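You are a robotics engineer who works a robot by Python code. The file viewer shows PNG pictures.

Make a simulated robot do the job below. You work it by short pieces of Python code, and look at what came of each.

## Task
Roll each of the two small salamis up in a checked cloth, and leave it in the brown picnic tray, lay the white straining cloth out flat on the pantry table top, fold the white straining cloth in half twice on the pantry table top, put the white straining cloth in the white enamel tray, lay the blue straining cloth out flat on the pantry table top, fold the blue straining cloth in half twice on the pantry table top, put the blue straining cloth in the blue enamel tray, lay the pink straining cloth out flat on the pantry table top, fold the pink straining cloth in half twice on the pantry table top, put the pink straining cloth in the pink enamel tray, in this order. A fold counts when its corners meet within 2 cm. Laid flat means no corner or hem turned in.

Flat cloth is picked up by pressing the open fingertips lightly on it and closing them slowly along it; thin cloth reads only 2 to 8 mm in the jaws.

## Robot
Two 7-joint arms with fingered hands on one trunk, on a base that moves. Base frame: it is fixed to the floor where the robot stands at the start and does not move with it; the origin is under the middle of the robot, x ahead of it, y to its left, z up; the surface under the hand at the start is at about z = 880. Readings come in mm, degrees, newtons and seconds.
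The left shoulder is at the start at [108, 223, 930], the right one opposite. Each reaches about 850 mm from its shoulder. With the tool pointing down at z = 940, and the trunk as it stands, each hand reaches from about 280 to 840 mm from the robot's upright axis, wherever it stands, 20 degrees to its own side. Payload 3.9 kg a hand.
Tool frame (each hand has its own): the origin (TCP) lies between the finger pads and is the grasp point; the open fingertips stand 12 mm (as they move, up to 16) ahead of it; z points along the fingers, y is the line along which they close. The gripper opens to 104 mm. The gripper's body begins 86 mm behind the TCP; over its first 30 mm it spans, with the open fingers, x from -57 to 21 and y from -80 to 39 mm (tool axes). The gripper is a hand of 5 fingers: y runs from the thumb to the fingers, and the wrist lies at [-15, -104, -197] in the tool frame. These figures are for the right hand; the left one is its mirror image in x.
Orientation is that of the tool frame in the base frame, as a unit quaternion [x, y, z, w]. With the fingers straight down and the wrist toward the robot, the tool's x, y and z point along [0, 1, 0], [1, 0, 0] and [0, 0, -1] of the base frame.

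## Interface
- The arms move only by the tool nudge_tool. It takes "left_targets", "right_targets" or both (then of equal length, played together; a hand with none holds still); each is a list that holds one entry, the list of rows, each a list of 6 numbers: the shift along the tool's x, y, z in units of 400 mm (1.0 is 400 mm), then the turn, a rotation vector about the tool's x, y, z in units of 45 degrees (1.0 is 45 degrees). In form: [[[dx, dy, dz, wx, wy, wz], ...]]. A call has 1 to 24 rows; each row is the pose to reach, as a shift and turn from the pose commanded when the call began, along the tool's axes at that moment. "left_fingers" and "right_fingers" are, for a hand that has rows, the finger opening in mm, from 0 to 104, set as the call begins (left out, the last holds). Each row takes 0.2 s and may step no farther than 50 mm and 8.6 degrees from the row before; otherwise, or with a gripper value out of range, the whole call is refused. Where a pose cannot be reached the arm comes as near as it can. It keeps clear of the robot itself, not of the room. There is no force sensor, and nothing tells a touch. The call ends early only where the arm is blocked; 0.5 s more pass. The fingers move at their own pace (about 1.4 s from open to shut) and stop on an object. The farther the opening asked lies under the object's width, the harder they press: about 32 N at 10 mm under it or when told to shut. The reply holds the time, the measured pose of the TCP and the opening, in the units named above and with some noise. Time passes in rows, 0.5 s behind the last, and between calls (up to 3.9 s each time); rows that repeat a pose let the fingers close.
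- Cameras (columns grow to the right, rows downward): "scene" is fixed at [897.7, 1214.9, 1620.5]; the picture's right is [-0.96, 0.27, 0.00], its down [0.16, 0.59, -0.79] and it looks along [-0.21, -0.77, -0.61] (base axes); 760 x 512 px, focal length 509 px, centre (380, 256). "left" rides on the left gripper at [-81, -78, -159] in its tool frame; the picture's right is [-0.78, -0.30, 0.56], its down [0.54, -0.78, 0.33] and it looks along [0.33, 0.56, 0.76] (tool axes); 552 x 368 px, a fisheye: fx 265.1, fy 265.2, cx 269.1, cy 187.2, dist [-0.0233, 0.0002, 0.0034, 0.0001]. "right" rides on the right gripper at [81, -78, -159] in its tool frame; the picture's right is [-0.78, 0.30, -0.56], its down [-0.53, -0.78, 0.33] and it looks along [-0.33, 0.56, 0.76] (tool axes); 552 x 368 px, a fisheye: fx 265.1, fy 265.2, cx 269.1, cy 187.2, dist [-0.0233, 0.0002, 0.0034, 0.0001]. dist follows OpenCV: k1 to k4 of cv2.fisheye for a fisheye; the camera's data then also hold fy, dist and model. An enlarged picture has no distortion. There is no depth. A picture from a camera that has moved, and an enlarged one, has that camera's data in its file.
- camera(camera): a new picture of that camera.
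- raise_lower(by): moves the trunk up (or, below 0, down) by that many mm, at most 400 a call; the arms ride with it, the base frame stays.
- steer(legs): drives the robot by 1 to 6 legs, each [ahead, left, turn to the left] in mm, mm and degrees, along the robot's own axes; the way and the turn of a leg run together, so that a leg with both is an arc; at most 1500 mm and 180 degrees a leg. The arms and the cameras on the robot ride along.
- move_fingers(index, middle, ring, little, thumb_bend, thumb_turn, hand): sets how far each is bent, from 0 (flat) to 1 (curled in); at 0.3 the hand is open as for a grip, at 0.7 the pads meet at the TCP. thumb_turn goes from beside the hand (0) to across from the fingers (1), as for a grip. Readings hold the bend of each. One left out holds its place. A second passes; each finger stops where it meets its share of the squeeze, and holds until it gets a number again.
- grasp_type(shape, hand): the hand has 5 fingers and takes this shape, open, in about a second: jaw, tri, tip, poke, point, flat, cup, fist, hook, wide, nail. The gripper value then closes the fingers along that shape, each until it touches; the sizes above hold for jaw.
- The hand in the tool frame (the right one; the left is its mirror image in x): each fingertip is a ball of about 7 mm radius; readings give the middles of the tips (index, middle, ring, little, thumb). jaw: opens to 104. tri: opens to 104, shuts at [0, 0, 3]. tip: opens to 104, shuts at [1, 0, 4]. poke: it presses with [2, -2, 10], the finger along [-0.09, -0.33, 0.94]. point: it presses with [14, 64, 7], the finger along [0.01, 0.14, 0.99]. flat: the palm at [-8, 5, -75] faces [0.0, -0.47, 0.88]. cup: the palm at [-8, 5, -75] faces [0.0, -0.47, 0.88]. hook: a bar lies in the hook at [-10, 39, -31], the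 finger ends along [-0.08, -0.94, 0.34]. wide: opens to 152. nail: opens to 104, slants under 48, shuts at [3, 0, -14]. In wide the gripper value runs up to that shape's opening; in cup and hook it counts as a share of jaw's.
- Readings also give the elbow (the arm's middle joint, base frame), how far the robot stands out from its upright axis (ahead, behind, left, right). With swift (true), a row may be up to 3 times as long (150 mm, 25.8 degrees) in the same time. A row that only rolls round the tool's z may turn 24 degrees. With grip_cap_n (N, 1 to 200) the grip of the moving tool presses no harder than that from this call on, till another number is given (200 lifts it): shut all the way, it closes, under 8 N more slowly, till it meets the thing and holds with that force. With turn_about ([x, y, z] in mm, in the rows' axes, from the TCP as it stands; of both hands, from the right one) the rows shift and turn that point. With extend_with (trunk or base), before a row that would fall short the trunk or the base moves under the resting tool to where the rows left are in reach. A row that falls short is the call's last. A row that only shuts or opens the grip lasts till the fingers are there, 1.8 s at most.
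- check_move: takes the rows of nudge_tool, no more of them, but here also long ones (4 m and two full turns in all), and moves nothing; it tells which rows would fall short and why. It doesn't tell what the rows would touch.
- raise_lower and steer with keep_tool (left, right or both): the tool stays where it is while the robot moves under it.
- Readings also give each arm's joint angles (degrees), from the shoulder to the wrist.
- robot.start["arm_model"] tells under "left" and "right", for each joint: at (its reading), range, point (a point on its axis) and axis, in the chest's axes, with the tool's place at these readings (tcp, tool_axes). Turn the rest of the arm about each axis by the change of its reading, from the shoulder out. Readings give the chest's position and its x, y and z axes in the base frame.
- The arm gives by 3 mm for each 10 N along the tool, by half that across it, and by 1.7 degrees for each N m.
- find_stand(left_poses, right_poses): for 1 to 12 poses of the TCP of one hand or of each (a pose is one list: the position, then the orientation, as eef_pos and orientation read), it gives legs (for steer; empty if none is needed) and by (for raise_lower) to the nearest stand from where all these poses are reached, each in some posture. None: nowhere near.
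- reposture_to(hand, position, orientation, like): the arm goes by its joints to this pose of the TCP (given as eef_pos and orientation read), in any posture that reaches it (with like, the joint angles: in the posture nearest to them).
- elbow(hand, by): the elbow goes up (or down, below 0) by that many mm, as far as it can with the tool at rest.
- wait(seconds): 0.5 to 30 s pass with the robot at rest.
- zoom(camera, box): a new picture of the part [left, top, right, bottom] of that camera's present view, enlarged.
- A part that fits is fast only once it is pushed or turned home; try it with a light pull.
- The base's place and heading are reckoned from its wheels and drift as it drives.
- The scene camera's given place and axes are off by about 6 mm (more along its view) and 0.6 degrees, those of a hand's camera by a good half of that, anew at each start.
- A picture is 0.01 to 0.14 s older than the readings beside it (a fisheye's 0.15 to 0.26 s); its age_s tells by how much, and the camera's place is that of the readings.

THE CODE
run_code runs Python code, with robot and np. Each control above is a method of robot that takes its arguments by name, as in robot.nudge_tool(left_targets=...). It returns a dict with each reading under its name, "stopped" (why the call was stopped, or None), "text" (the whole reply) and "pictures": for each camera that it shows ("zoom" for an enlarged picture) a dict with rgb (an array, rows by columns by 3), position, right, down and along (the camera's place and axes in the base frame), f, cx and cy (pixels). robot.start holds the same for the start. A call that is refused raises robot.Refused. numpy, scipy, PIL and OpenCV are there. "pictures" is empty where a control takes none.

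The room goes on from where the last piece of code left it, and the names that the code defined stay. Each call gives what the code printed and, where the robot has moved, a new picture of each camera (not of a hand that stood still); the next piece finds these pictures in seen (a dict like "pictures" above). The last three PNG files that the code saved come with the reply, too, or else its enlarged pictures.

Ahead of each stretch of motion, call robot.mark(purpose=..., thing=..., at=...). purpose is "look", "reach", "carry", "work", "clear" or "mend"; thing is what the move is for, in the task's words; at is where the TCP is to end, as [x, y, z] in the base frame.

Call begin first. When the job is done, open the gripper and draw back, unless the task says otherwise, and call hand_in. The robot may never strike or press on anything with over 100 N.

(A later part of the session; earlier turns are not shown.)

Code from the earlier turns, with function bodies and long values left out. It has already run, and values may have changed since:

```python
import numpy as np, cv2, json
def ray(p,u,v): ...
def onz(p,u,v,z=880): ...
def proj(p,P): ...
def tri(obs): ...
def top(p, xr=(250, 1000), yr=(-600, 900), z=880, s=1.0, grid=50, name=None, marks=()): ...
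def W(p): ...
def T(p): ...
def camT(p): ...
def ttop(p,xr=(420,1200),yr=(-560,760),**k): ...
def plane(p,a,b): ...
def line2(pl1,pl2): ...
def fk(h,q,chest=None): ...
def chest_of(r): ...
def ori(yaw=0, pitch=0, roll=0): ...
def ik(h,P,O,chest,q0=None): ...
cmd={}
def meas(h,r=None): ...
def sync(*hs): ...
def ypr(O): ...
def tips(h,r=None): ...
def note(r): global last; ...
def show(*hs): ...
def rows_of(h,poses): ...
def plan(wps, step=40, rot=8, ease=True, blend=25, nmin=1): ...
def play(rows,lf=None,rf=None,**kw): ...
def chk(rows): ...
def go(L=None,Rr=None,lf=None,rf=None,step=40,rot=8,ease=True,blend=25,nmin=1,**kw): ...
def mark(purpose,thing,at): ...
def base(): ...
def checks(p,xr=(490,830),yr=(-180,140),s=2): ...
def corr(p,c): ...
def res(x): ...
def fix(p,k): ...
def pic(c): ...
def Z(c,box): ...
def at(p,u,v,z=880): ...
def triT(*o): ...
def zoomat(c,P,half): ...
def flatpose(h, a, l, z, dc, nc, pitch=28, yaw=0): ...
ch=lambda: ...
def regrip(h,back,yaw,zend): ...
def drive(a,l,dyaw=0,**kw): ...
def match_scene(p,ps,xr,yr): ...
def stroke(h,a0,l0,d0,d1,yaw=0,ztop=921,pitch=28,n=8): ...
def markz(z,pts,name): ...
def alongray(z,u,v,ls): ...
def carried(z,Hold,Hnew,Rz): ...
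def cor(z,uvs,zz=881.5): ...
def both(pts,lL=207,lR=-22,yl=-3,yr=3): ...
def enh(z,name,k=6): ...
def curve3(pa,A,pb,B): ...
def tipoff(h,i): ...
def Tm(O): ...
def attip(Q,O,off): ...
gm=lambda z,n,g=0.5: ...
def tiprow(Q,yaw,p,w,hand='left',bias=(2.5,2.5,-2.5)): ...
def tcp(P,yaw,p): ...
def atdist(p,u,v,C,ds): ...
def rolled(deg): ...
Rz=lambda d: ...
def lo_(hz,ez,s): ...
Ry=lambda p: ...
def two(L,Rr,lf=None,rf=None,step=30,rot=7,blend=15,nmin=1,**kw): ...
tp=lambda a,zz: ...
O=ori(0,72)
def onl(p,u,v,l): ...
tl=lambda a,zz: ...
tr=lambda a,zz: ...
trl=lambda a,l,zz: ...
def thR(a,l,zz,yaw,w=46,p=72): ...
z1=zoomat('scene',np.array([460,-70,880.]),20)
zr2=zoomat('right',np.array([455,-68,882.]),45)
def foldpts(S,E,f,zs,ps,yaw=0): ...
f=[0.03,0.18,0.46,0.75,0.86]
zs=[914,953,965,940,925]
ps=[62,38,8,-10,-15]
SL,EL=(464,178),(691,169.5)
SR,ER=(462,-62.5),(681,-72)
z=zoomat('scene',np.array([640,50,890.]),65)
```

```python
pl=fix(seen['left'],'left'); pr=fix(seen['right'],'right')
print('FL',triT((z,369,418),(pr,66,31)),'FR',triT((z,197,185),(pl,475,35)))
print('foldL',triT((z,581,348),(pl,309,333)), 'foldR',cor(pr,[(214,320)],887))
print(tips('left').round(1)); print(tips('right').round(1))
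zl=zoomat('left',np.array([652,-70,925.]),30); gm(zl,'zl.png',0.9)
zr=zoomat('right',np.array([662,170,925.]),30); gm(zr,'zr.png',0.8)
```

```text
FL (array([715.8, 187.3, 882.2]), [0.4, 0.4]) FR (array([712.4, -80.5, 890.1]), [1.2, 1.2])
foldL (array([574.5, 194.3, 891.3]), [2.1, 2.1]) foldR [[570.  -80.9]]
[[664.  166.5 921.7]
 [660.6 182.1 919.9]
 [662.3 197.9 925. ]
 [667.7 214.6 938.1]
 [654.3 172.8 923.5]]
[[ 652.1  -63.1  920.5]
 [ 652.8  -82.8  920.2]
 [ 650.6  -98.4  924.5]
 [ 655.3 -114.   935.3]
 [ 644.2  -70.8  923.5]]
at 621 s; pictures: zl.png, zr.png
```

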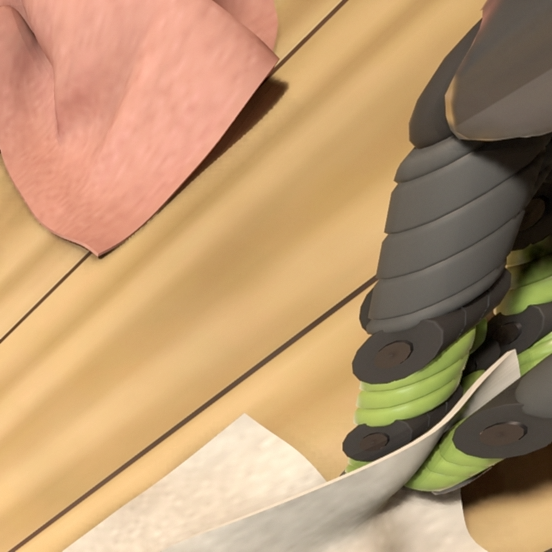

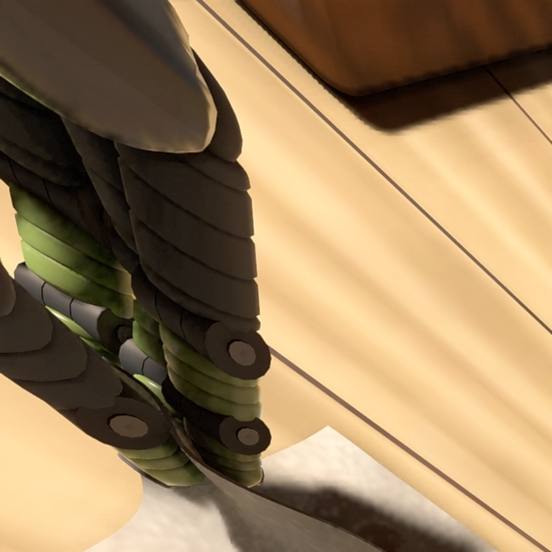

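```python
BL=np.array([4.5,2.7,0.5]); BR=np.array([-1.3,-4.6,0.2])
two([((678,172,912),ori(0,-17)),((691,173,902),ori(0,-18))],[((671,-68,912),ori(0,-17)),((686,-66,902),ori(0,-18))],step=10,blend=5)
show()
z=zoomat('scene',np.array([640,50,890.]),65); gm(z,'z.png',1.2)
pl=fix(seen['left'],'left') if False else pic('left'); pr=pic('right')
```

```text
left P [690.  171.7 901.3] ypr [ -0.1 -18.    0.6] err [ 3.5  1.4 -0.2] w 0.1 elb [ 403.  358. 1100.] q [69, 20, -64, 64, 52, -81, 38]
right P [686.8 -64.9 902.1] ypr [ -0.2 -18.    0.3] err [-0.5 -3.5  0.3] w 0.3 elb [ 402. -261. 1090.] q [67, 17, -61, 65, 48, -83, 40]
at 623 s; pictures: scene, right, left, z.png
```

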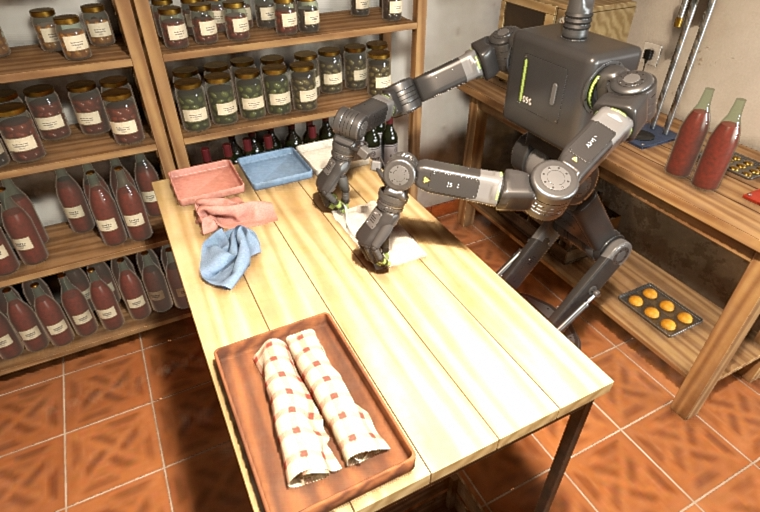

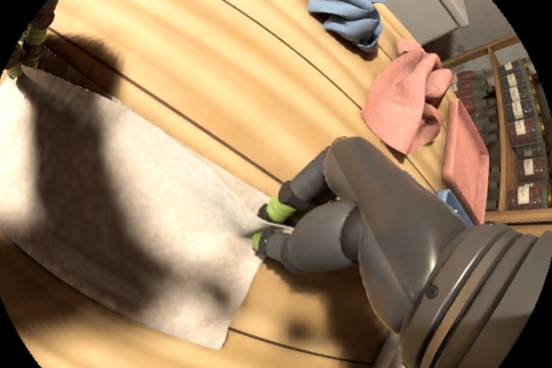

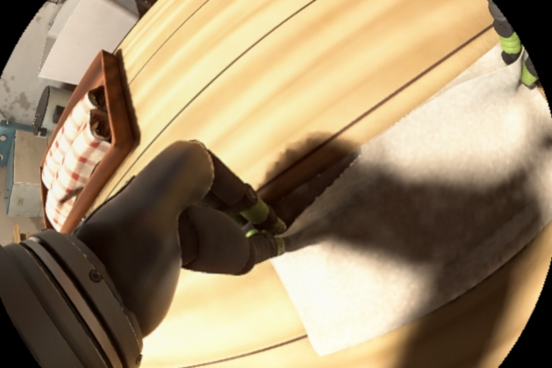

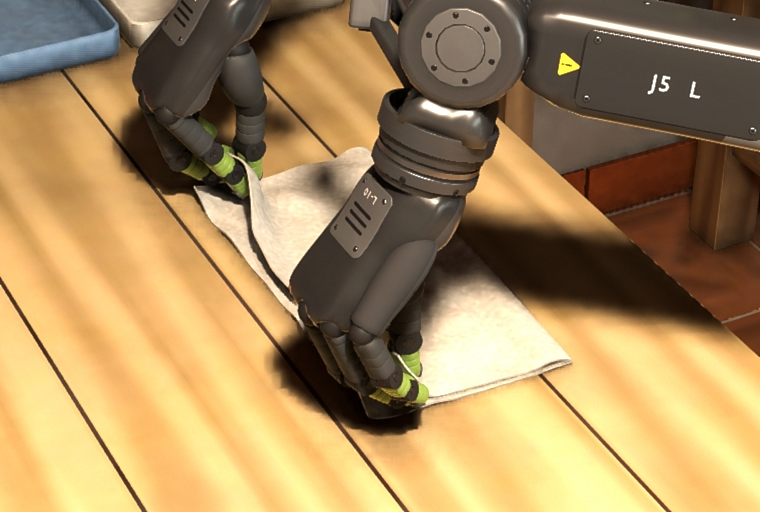

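```python
print('foldL',triT((z,571,361),(pl,322,356)),'foldR',triT((z,364,147),(pr,219,349)))
print('FL',cor(z,[(368,419)],882),'FR',cor(z,[(194,186)],889))
```

```text
foldL (array([580. , 192.1, 882. ]), [1.8, 1.8]) foldR (array([583.1, -86.7, 882.7]), [0.9, 0.9])
FL [[716.9 187.4]] FR [[714.2 -83.8]]
at 623 s; pictures: none, as the robot has not moved
```

```python
mark('clear','white straining cloth',(735,50,945))
two([((692,172,902),ori(0,-16))],[((688,-65,902),ori(0,-16))],lf=22,rf=22,nmin=2)
two([((710,172,900),ori(0,-9)),((735,173,899),ori(0,-3)),((742,185,945),ori(0,2))],[((706,-65,901),ori(0,-9)),((731,-66,900),ori(0,-3)),((736,-70,945),ori(0,2))],step=14,blend=6)
show()
z=zoomat('scene',np.array([640,50,890.]),65); gm(z,'z.png',1.2)
zl=zoomat('left',np.array([700,180,885.]),60); gm(zl,'zl.png',0.9)
zr=zoomat('right',np.array([700,-75,885.]),60); gm(zr,'zr.png',0.8)
```

```text
left P [741.3 184.9 944.4] ypr [-0.2  1.9  0.8] err [ 3.8  2.6 -0.1] w 21.1 elb [ 394.  385. 1104.] q [69, 25, -65, 73, 39, -70, 45]
right P [737.6 -71.7 946. ] ypr [-0.5  1.8  0.3] err [ 0.3 -6.3  1.2] w 23.4 elb [ 399. -282. 1095.] q [68, 21, -63, 74, 36, -72, 47]
at 626 s; pictures: scene, right, left, z.png, zl.png, zr.png
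```

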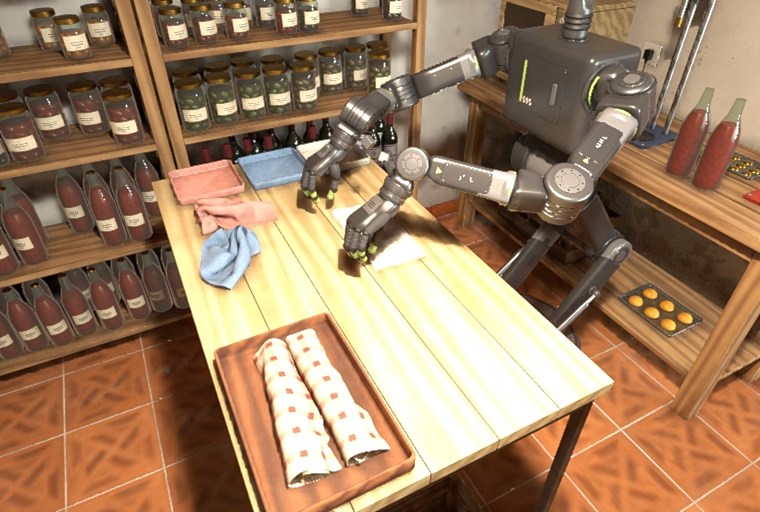

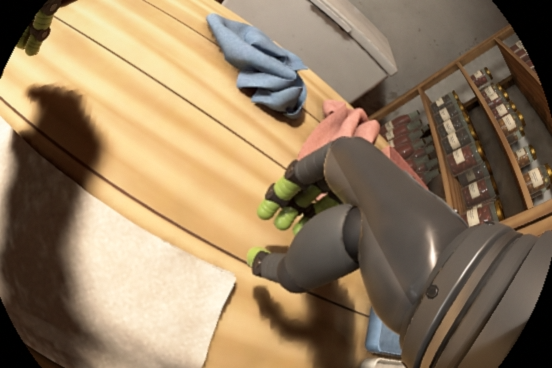

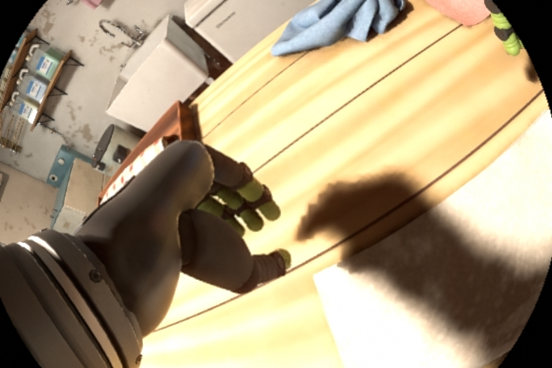

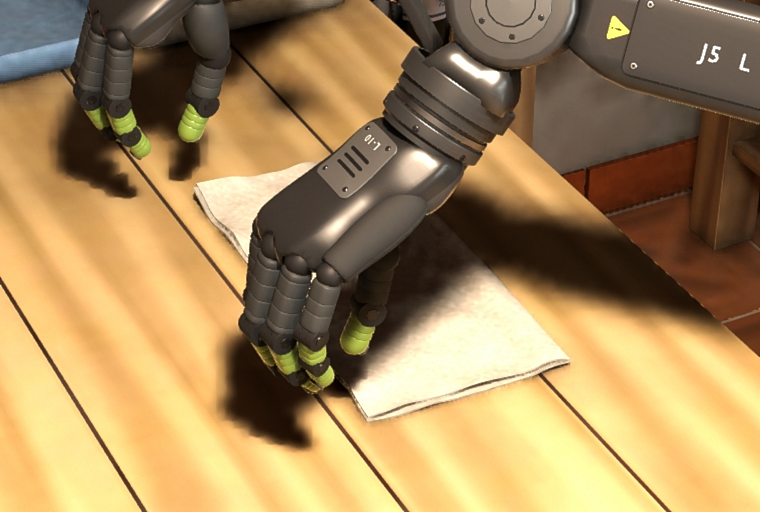

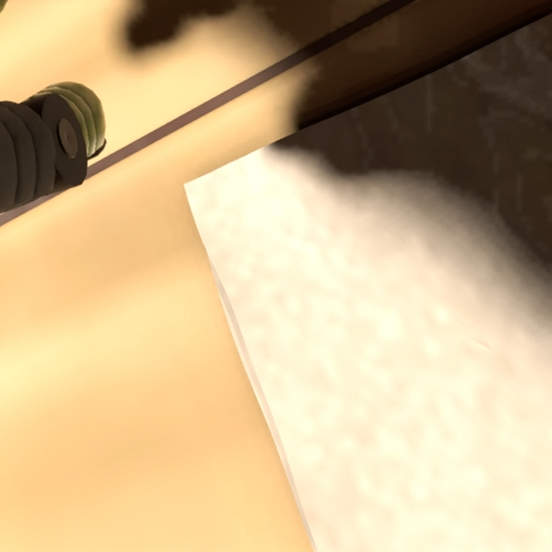

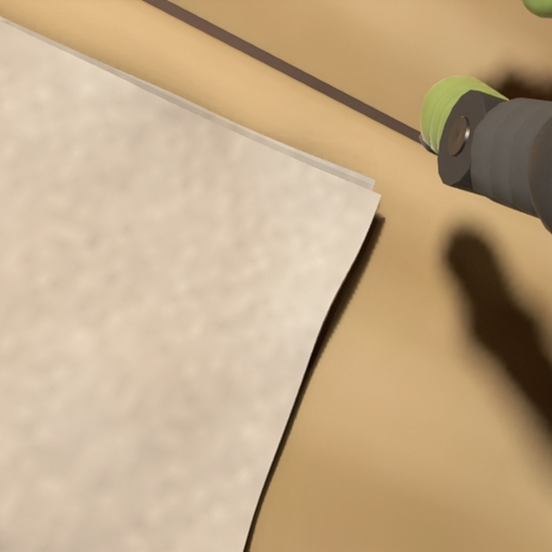

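```python
mark('reach','white straining cloth, folded strip',(649,52,899))
two([((680,240,965),ori(-8,10)),((590,270,965),ori(-18,25)),((550,270,960),ori(-22,32))],
    [((700,-20,945),ori(35,2)),((650,50,922),ori(80,1)),((649,52,901),ori(80,1))],rf=94,lf=40,step=25,rot=7.5)
show(); print(tips('right').round(1))
```

```text
left P [549.6 269.5 961. ] ypr [-21.8  31.9   0.4] err [4.1 2.2 1.5] w 37.5 elb [ 173.  577. 1120.] q [30, 73, -52, 128, 4, -31, 68]
right P [649.2  49.7 901.5] ypr [79.3  1.3  0.4] err [-1.1 -6.9  0.7] w 95.2 elb [ 404. -241. 1077.] q [65, 14, -62, 62, 83, -66, -44]
[[653.1 103.5 898.4]
 [670.  101.2 898.2]
 [686.7  97.  902.3]
 [700.6  94.5 918.2]
 [639.2  -4.5 896.4]]
at 630 s; pictures: scene, right, left
```

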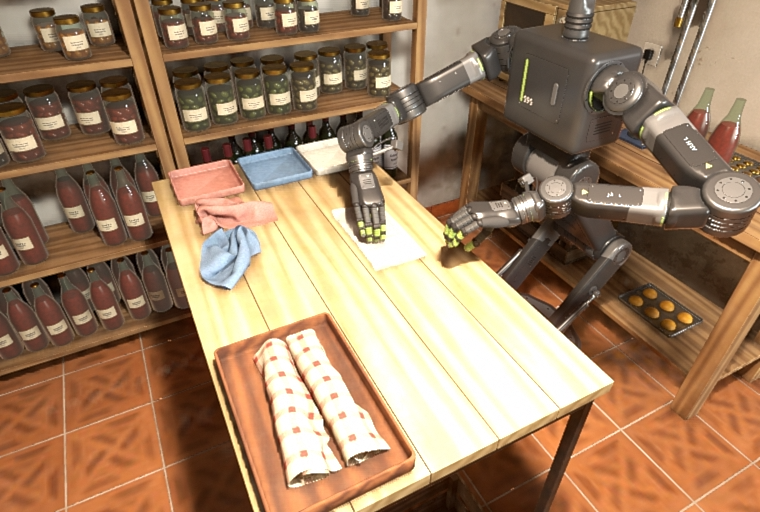

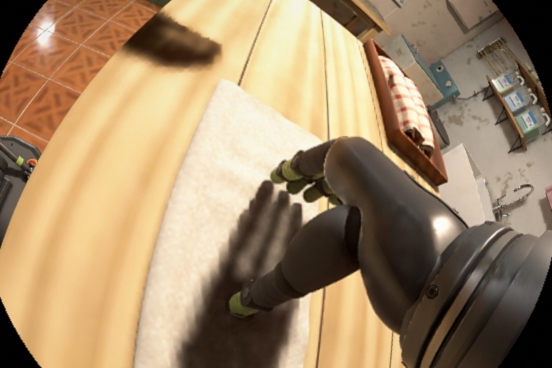

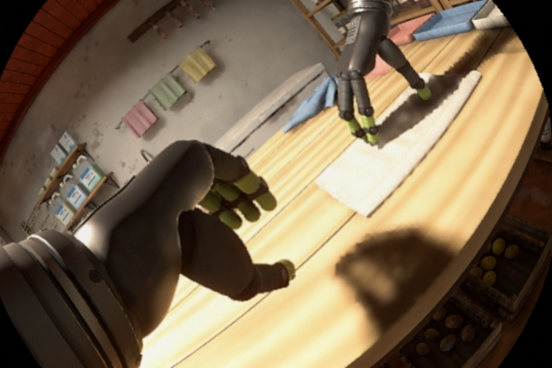

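```python
BR=np.array([-1.1,-6.0,0.7])
mark('work','white straining cloth, turn the strip end-on to the table edge',(600,46,893))
two(None,[((649,50.5,892.8),ori(80,0.2))],step=6)
print(tips('right').round(1)); show('right')
two(None,[((640,49,892.8),ori(35,0.2)),((603,46,892.8),ori(-10,0.2))],step=10,rot=6)
show('right'); print(tips('right').round(1))
z=zoomat('scene',np.array([600,50,890.]),65); gm(z,'z.png',1.4)
```

```text
[[652.8 105.  889. ]
 [669.7 102.8 888.9]
 [686.4  98.8 893.1]
 [700.2  96.6 909.1]
 [639.7  -3.1 888.3]]
right P [649.3  51.2 892.8] ypr [79.8  0.6 -0. ] err [-0.8 -5.3  0.7] w 95.2 elb [ 401. -237. 1078.] q [65, 13, -62, 61, 83, -66, -44]
right P [603.2  46.7 893.9] ypr [-10.5   0.4   0.1] err [-0.9 -5.3  1.8] w 94.6 elb [ 378. -221. 1028.] q [56, 10, -67, 92, 18, -95, 74]
[[657.   43.  890. ]
 [654.7  26.  889.9]
 [650.7   9.4 894. ]
 [648.4  -4.5 910. ]
 [548.9  56.6 889.6]]
at 635 s; pictures: scene, right, z.png
```

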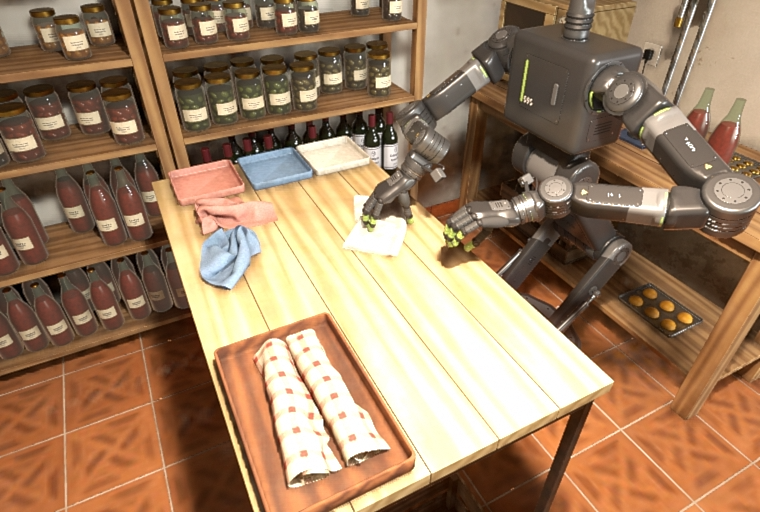

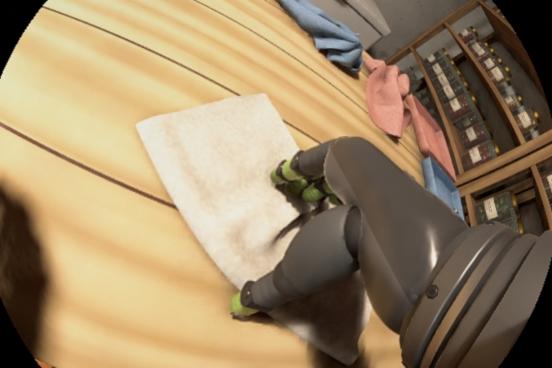

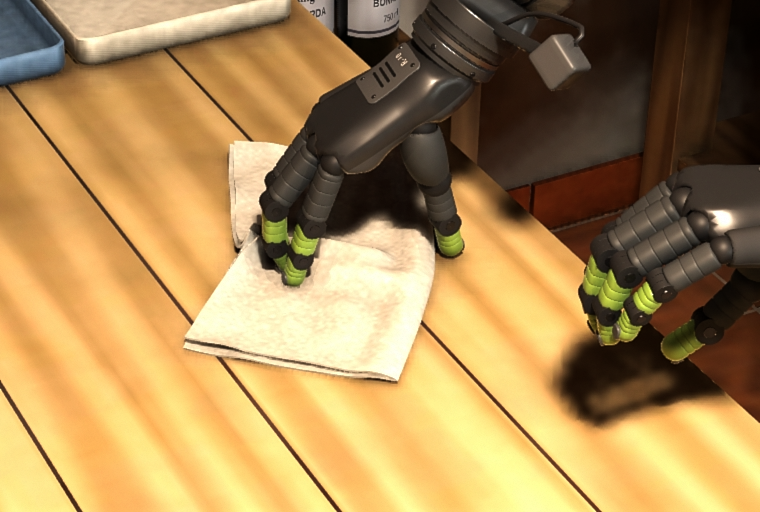

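```python
zl=zoomat('left',np.array([630,20,885.]),85); gm(zl,'zl.png',1.6)
zr=zoomat('right',np.array([630,20,885.]),150); gm(zr,'zr.png',1.0)
print(cor(z,[(184,347),(397,380),(434,270),(435,228),(231,144),(237,250),(250,236)],883))
```

```text
[[ 750.2   75.1]
 [ 648.8  164.1]
 [ 571.3   70.9]
 [ 546.2   27.4]
 [ 622.7 -134.6]
 [ 675.9   -8.4]
 [ 661.1  -19.8]]
at 635 s; pictures: zl.png, zr.png
```

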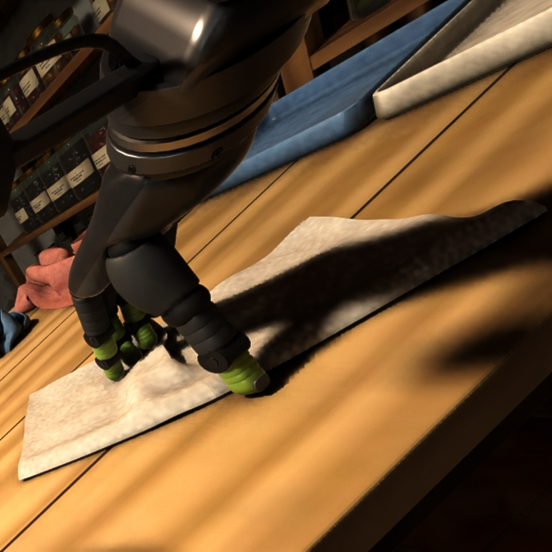

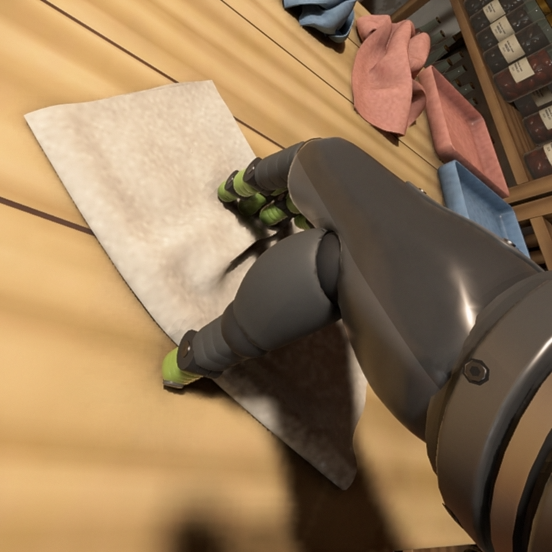

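```python
print('R hems',triT((z,233,142),(zl,310,217)),'R fold',triT((zr,348,489),(zl,545,204)))
print('L hems',triT((z,186,341),(zr,211,80)),'L fold',triT((z,397,380),(zr,24,115)))
print('wrinkle',cor(zr,[(223,272),(270,240)],885), cor(z,[(237,250),(250,236)],885))
```

```text
R hems (array([ 623.9, -128.2,  889.1]), [0.7, 0.7]) R fold (array([504.1, -73. , 885.5]), [0.2, 0.2])
L hems (array([747.2,  70.6, 884.2]), [0.6, 0.6]) L fold (array([648.1, 164.2, 882.4]), [0.8, 0.8])
wrinkle [[6.046e+02 3.510e+01]
 [6.387e+02 5.000e-01]] [[677.1  -5.6]
 [662.4 -17. ]]
at 635 s; pictures: none, as the robot has not moved
```

```python
def fp(h,a,l,zz,yaw,w,p=2.):
    O=ori(yaw,p); off=np.array([2.5 if h=='left' else -2.5,w/2+7.5,4.]); return (np.array([a,l,zz])-O@off,O)
mark('mend','white straining cloth, wrinkle in the strip',(615,-55,894))
two([((560,262,960),ori(-24,28)),((620,200,945),ori(-34,14)),fp('left',697,72,915,-43,50),fp('left',697.5,69.5,897,-43,50)],
    [((603,44,912),ori(-8,1)),((610,-20,920),ori(30,2)),fp('right',625,-35,912,65,30),fp('right',625,-35,897,65,30)],step=22,rot=7.5,blend=8,lf=50)
two(None,[fp('right',625,-35,896,65,30)],rf=30,nmin=3)
show(); print(tips('left').round(1)); print(tips('right').round(1))
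z=zoomat('scene',np.array([630,20,890.]),65); gm(z,'z.png',1.4)
```

```text
left P [671.7  91.1 898.4] ypr [-42.9   1.7   0.4] err [ 4.2  3.9 -1. ] w 47.6 elb [ 389.  395. 1107.] q [70, 27, -78, 79, 65, -51, 9]
right P [613.5 -54.1 897.9] ypr [64.7  2.1  0. ] err [-0.7 -5.7 -0.6] w 30.7 elb [ 348. -358. 1075.] q [60, 36, -64, 87, 80, -58, -24]
[[691.   64.9 895. ]
 [703.2  77.9 895.2]
 [713.7  89.8 900. ]
 [725.8  98.8 911.3]
 [647.4 113.8 894.4]]
[[617.7 -31.9 894.9]
 [632.8 -39.1 895.2]
 [648.7 -46.4 898.6]
 [661.2 -49.8 911. ]
 [603.8 -74.6 894.1]]
at 641 s; pictures: scene, right, left, z.png
```

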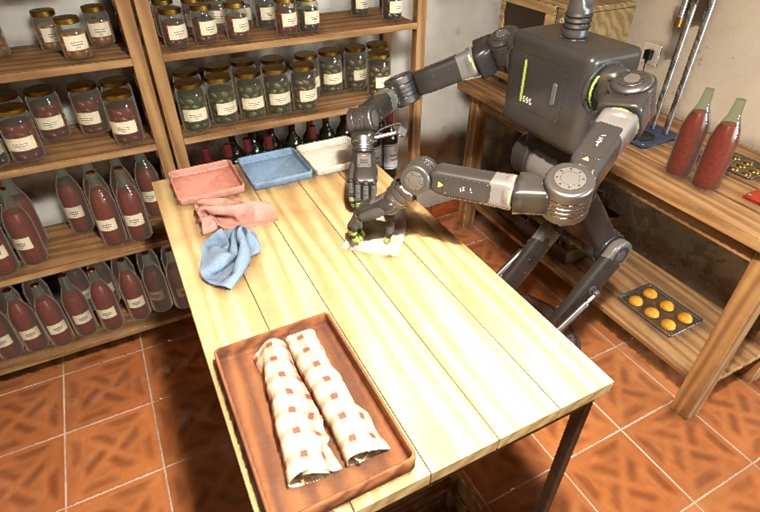

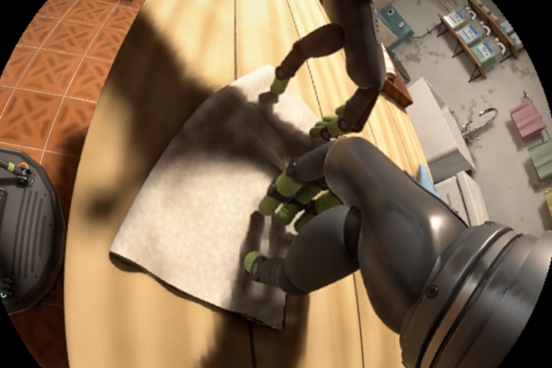

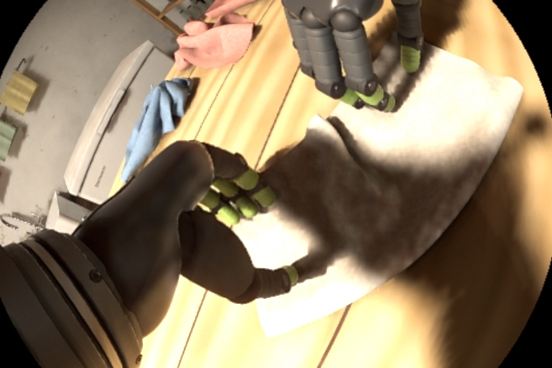

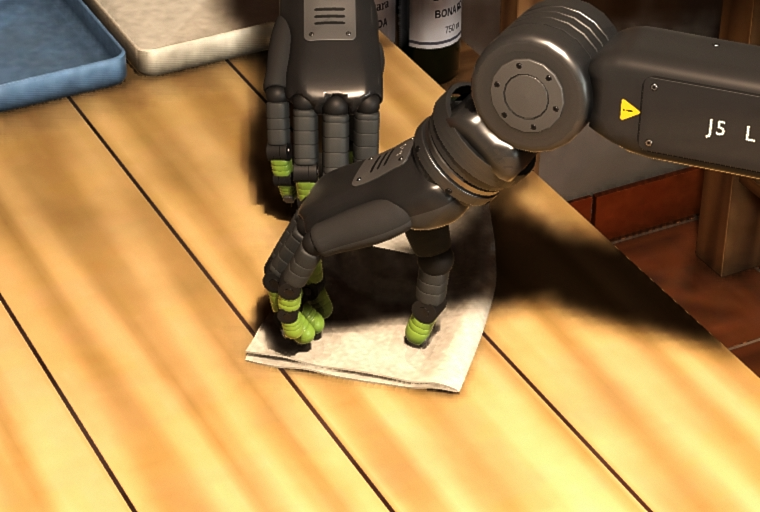

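```python
BL=np.array([4.2,3.9,-0.5]); BR=np.array([-0.7,-5.7,-0.3])
two([fp('left',697.5,70.5,886.8,-43,50)],[fp('right',625,-35,886.8,65,30)],step=5)
show()
mid=np.array([661.,17.5]); 
def pair(mid,hd,d,zz=886.8,dyl=0,dyr=0):
    u=np.array([np.cos(np.radians(hd)),np.sin(np.radians(hd))]); A=mid+u*d/2; B=mid-u*d/2
    return fp('left',A[0],A[1],zz,hd+1-90+dyl,50),fp('right',B[0],B[1],zz,hd+1+dyr,30)
a_,b_=pair(mid,55.2,153)
two([a_],[b_],step=4,rot=3)
show()
zl=zoomat('left',np.array([640,20,885.]),110); gm(zl,'zl.png',1.2)
```

```text
left P [672.   90.2 893.7] ypr [-42.9   1.6   0.5] err [4.2 3.2 3.5] w 47.7 elb [ 388.  396. 1105.] q [70, 26, -78, 78, 65, -50, 9]
right P [611.9 -54.  894. ] ypr [64.6  2.2 -0.1] err [-1.9 -5.2  3.7] w 30.9 elb [ 348. -359. 1074.] q [59, 36, -64, 87, 79, -58, -24]
left P [676.5  95.3 893.8] ypr [-34.1   1.5   0.6] err [4.5 2.9 3.6] w 49.3 elb [ 391.  393. 1100.] q [69, 26, -78, 80, 56, -53, 23]
right P [602.1 -58.7 894.6] ypr [55.9  2.2 -0. ] err [-1.3 -1.7  4.3] w 32.2 elb [ 336. -370. 1071.] q [58, 39, -64, 93, 71, -56, -10]
at 643 s; pictures: scene, right, left, zl.png
```

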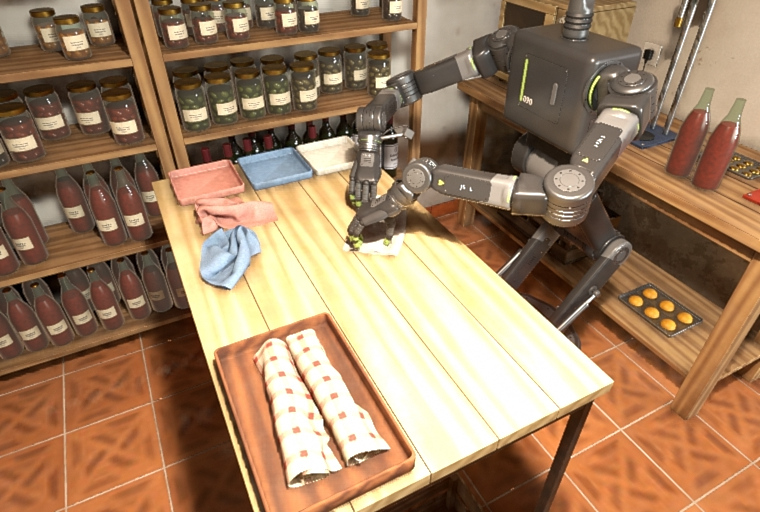

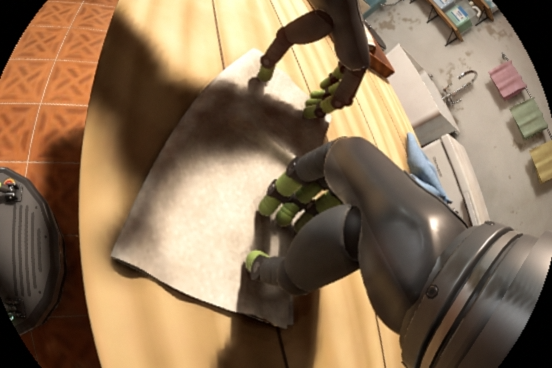

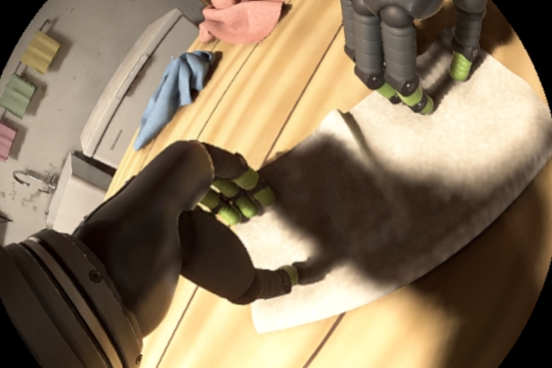

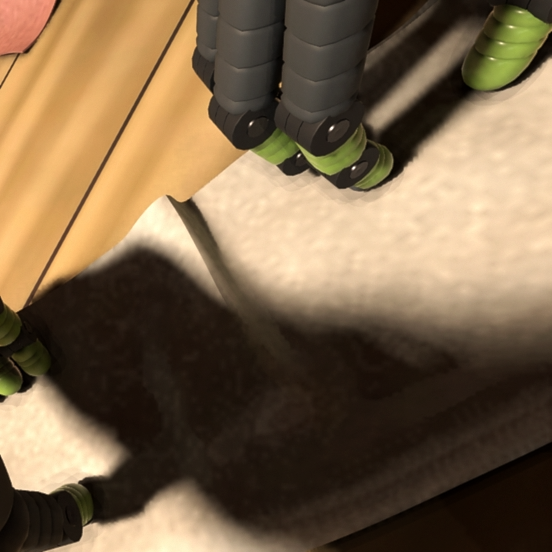

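```python
mark('work','white straining cloth, turn the strip end-on to the table edge',(527,17,893))
Ls=[];Rs=[]
for m,hd,d in [((659,17),48,158),((650,16),30,159),((638,15),12,159),((626,14),-1,159)]:
    a_,b_=pair(np.array(m,float),hd,d,887.8); Ls.append(a_); Rs.append(b_)
two(Ls,Rs,step=9,rot=5)
show(); print(tips('left').round(1)); print(tips('right').round(1))
z=zoomat('scene',np.array([600,40,890.]),60); gm(z,'z.png',1.4)
zl=zoomat('left',np.array([620,20,885.]),110); gm(zl,'zl.png',1.2)
```

```text
left P [703.4  44.2 893.5] ypr [-89.9   0.9  -0.1] err [4.7 2.9 2.3] w 49.7 elb [ 425.  211. 1142.] q [78, -6, -66, 9, 101, -74, -84]
right P [522.9  19.7 893.3] ypr [-0.2  1.9  0.4] err [-1.7 -3.8  2. ] w 14.6 elb [ 341. -277. 1000.] q [48, 20, -67, 114, 15, -98, 70]
[[697.5  12.3 889.7]
 [715.3  12.2 889.8]
 [731.2  12.6 894.5]
 [746.1   9.7 905.6]
 [703.   77.7 889.9]]
[[535.9  24.5 890.3]
 [537.2   8.7 889.9]
 [530.7  -7.5 893.5]
 [532.5 -23.4 905.5]
 [508.2  18.5 890.1]]
at 646 s; pictures: scene, right, left, z.png, zl.png
```

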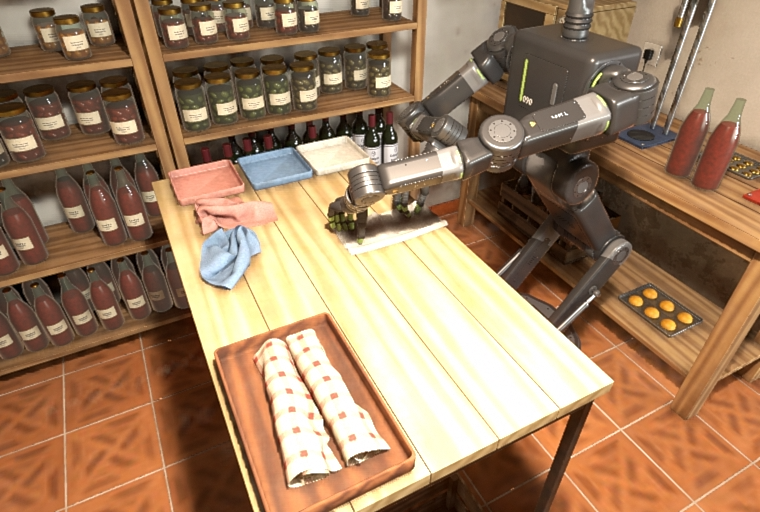

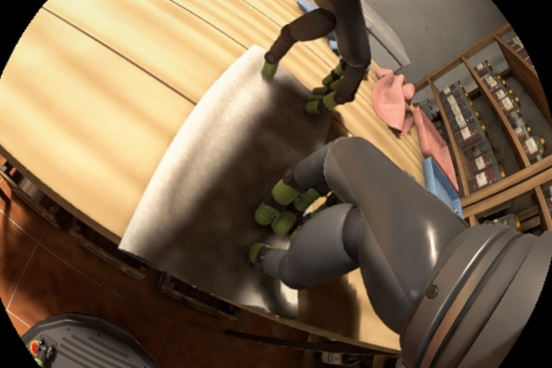

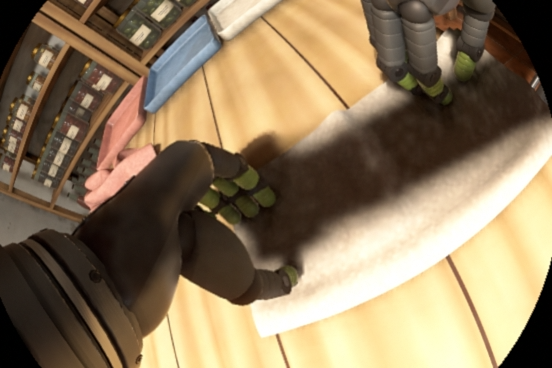

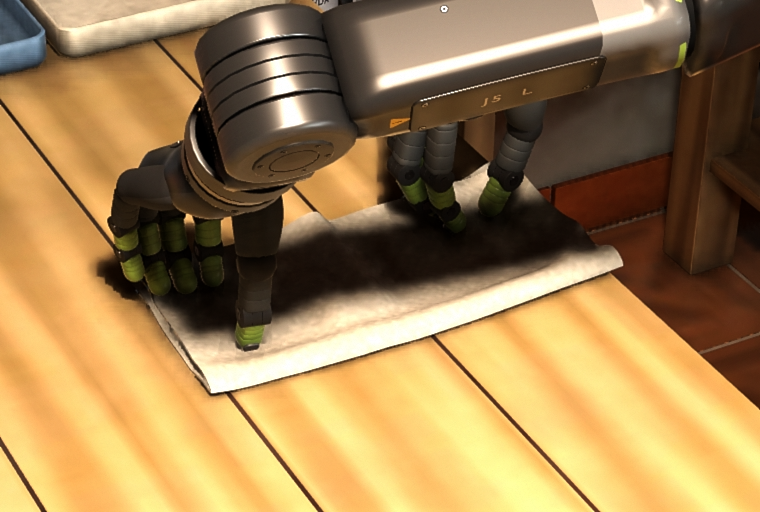

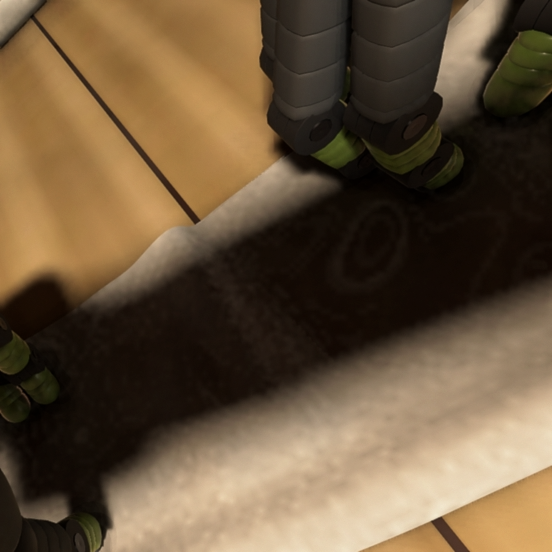

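```python
zr=zoomat('right',np.array([470,40,880.]),125); gm(zr,'zr.png',0.6)
print(cor(z,[(212,393),(622,266),(487,163),(318,212)],883))
```

```text
[[743.4 110.7]
 [469.2 106.6]
 [482.1 -34.5]
 [606.5 -31.1]]
at 646 s; pictures: zr.png
```

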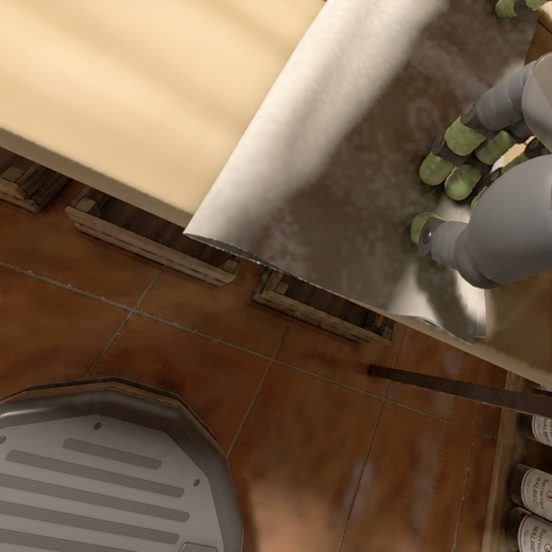

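```python
a_,b_=pair(np.array([604,14.]),-1,159,888.2)
two([a_],[b_],step=8)
z=zoomat('scene',np.array([480,40,880.]),35); gm(z,'z.png',1.2)
PL,OL=cmd['left']; PR,OR=cmd['right']
mark('reach','white straining cloth, corners of the near end',(425,40,876))
YL=-24;YR=24
two([(PL+BL+[-2,2,22],ori(-86,3)),((600,120,945),ori(-55,18)),((490,130,940),ori(-32,45)),((430,108,895),ori(YL,68)),((428,104,874),ori(YL,72))],
    [(PR+BR+[-2,-2,22],ori(0,4)),((485,-20,930),ori(10,22)),((455,-35,925),ori(20,48)),((430,-30,895),ori(YR,68)),((428,-26,874),ori(YR,72))],step=28,rot=7.5,blend=10)
two([((432,102,874),ori(YL,72))],[((432,-24,874),ori(YR,72))],lf=40,rf=40,nmin=2)
show()
zl=zoomat('left',np.array([462,40,870.]),110); gm(zl,'zl.png',0.7)
zr=zoomat('right',np.array([462,40,870.]),110); gm(zr,'zr.png',0.7)
```

```text
left P [430.9 100.6 873.5] ypr [-24.   71.8   0.7] err [ 3.1  2.5 -1. ] w 39.7 elb [-46. 260. 920.] q [-31, 0, -11, 109, -30, 34, 24]
right P [431.9 -20.7 875. ] ypr [23.3 72.2  0.3] err [-0.8 -2.4  0.7] w 37.8 elb [ 194. -390.  973.] q [22, 43, -92, 109, -100, -72, 124]
at 653 s; pictures: scene, right, left, z.png, zl.png, zr.png
```

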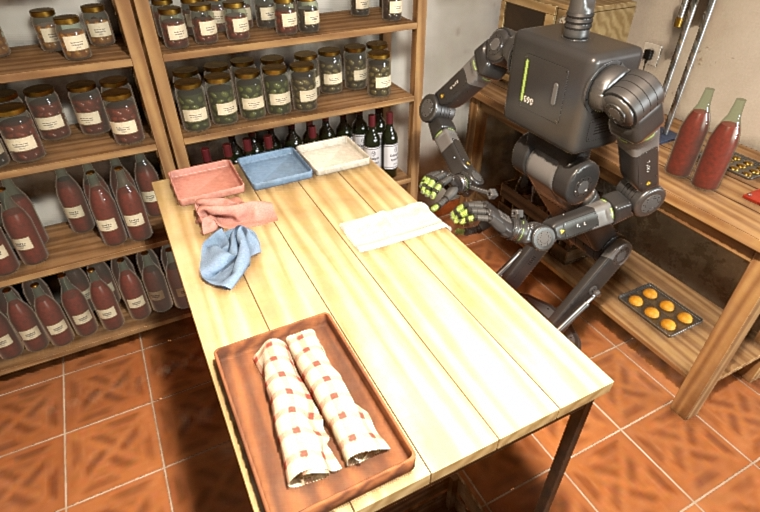

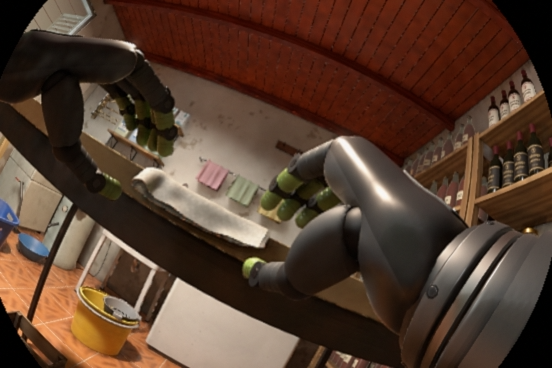

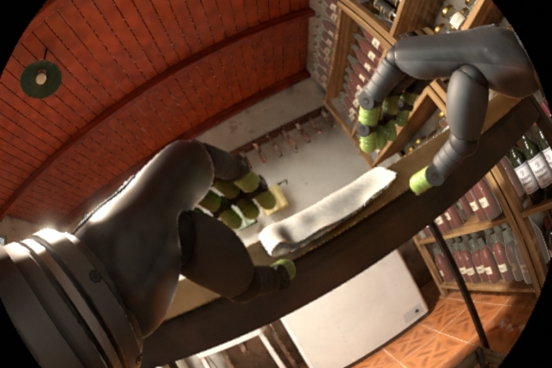

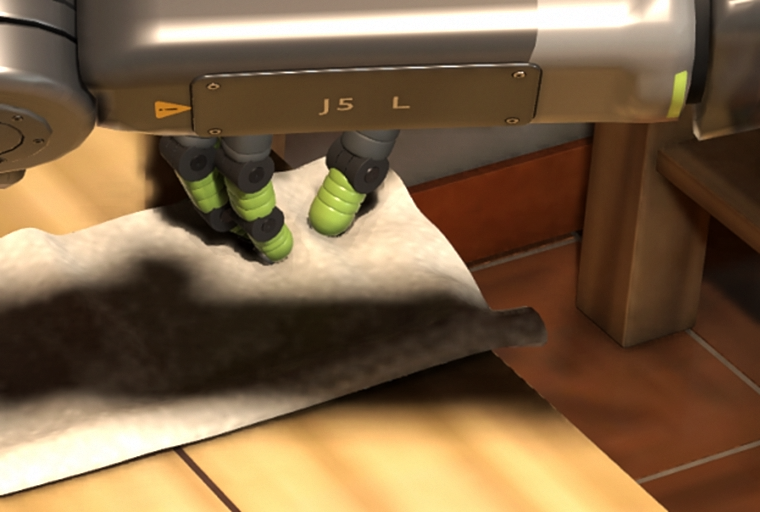

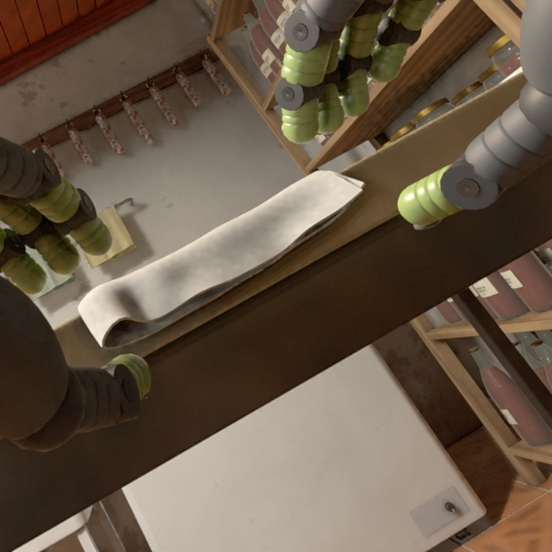

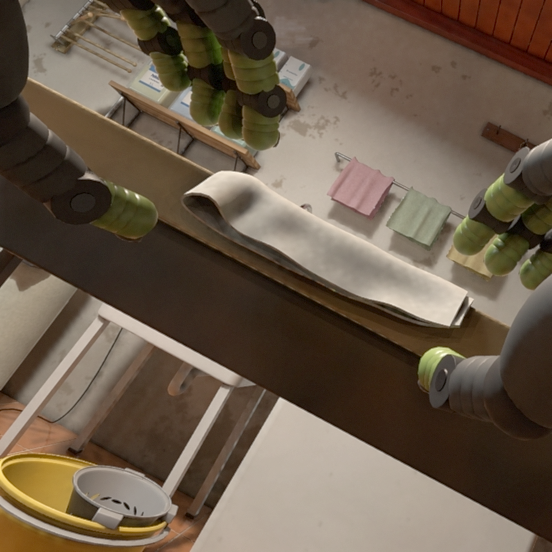

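```python
print('fold corner',triT((zl,102,346),(zr,182,199)),'top of loop',triT((zl,120,319),(zr,207,193)))
print('hem corner top',triT((zl,363,185),(zr,451,327)),'bottom',triT((zl,364,190),(zr,458,327)))
print(tips('left').round(1)); print(tips('right').round(1))
z=zoomat('scene',np.array([600,40,890.]),60); gm(z,'z.png',1.8)
zr2=zoomat('right',np.array([462,-20,872.]),35); gm(zr2,'zr.png',0.8)
zl2=zoomat('left',np.array([462,-20,872.]),30); gm(zl2,'zl.png',0.8)
```

```text
fold corner (array([455.7, 106.7, 860.7]), [0.3, 0.3]) top of loop (array([447.3,  94.8, 866.7]), [0.2, 0.2])
hem corner top (array([445.8, -21.6, 865.4]), [0.8, 0.8]) bottom (array([452.3, -24.3, 865.5]), [0.9, 0.9])
[[439.9  90.3 897. ]
 [446.4 105.6 899. ]
 [450.2 122.5 900.5]
 [445.7 139.2 906.8]
 [425.4 102.5 849.1]]
[[440.1 -11.  900. ]
 [447.4 -26.1 899.7]
 [452.1 -42.8 901.4]
 [446.9 -59.5 905.8]
 [426.5 -23.  847.5]]
at 653 s; pictures: z.png, zr.png, zl.png
```

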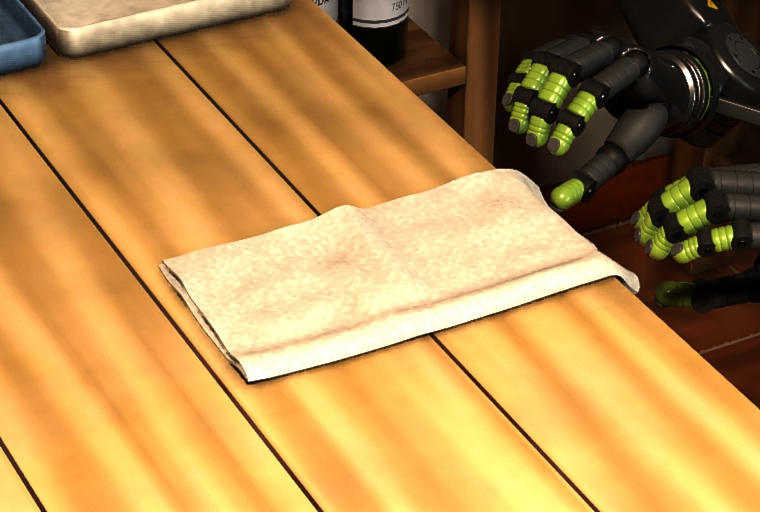

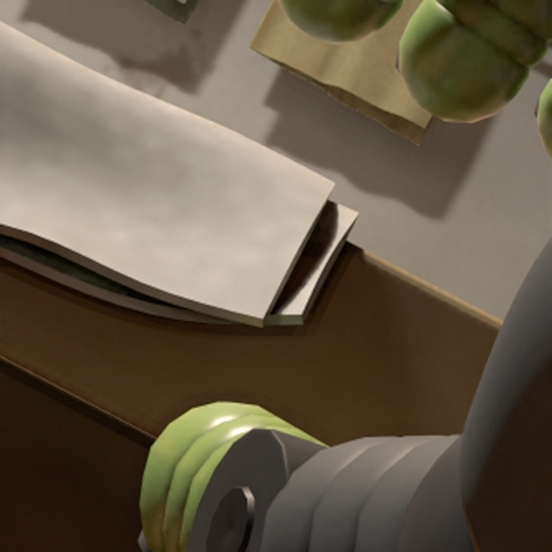

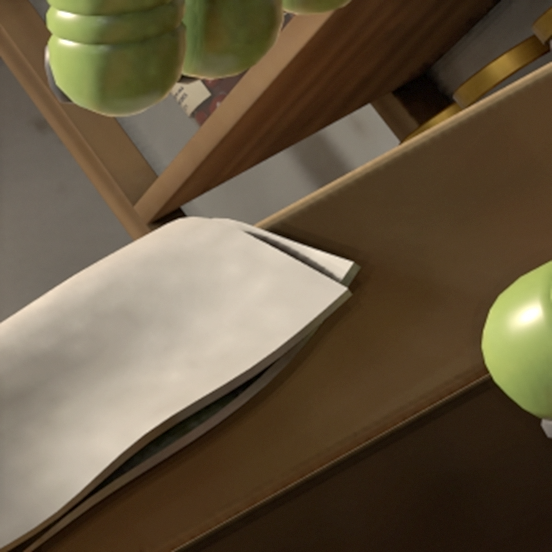

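```python
BL=np.array([3.1,2.5,-0.8]); BR=np.array([-0.8,-2.8,0.5])
def th(a,l,zz,yaw,w=40,p=72):
    O=ori(yaw,p); return (np.array([a,l,zz])-O@np.array([0,-(w/2+7.5),3.2]),O)
two([th(460,84,846,YL),th(461.5,85,856,YL),th(461.5,91,867,YL)],[th(460,0,846,YR),th(461.5,-1,856,YR),th(461.5,-8,867,YR)],step=10,blend=3)
print(tips('left')[4].round(1),tips('right')[4].round(1)); show()
print('far',cor(z,[(249,381),(161,263)],883))
zl=zoomat('left',np.array([462,40,878.]),110); gm(zl,'zl.png',0.7)
zr=zoomat('right',np.array([462,40,878.]),110); gm(zr,'zr.png',0.7)
z1=zoomat('scene',np.array([470,40,880.]),30); gm(z1,'z.png',1.2)
```

```text
[462.5  92.7 867.2] [462.   -8.5 866.2]
left P [467.8  90.  893.5] ypr [-24.   71.8   0.7] err [ 4.5  3.8 -1.4] w 40.6 elb [-14. 267. 905.] q [-24, 1, -14, 110, -28, 26, 23]
right P [467.4  -6.2 893.7] ypr [23.3 72.1  0.3] err [ 0.2 -3.2  0.1] w 37.8 elb [ 215. -381.  972.] q [25, 41, -89, 109, -95, -68, 122]
far [[720.2 109.9]
 [717.3 -22.6]]
at 655 s; pictures: scene, right, left, zl.png, zr.png, z.png
```

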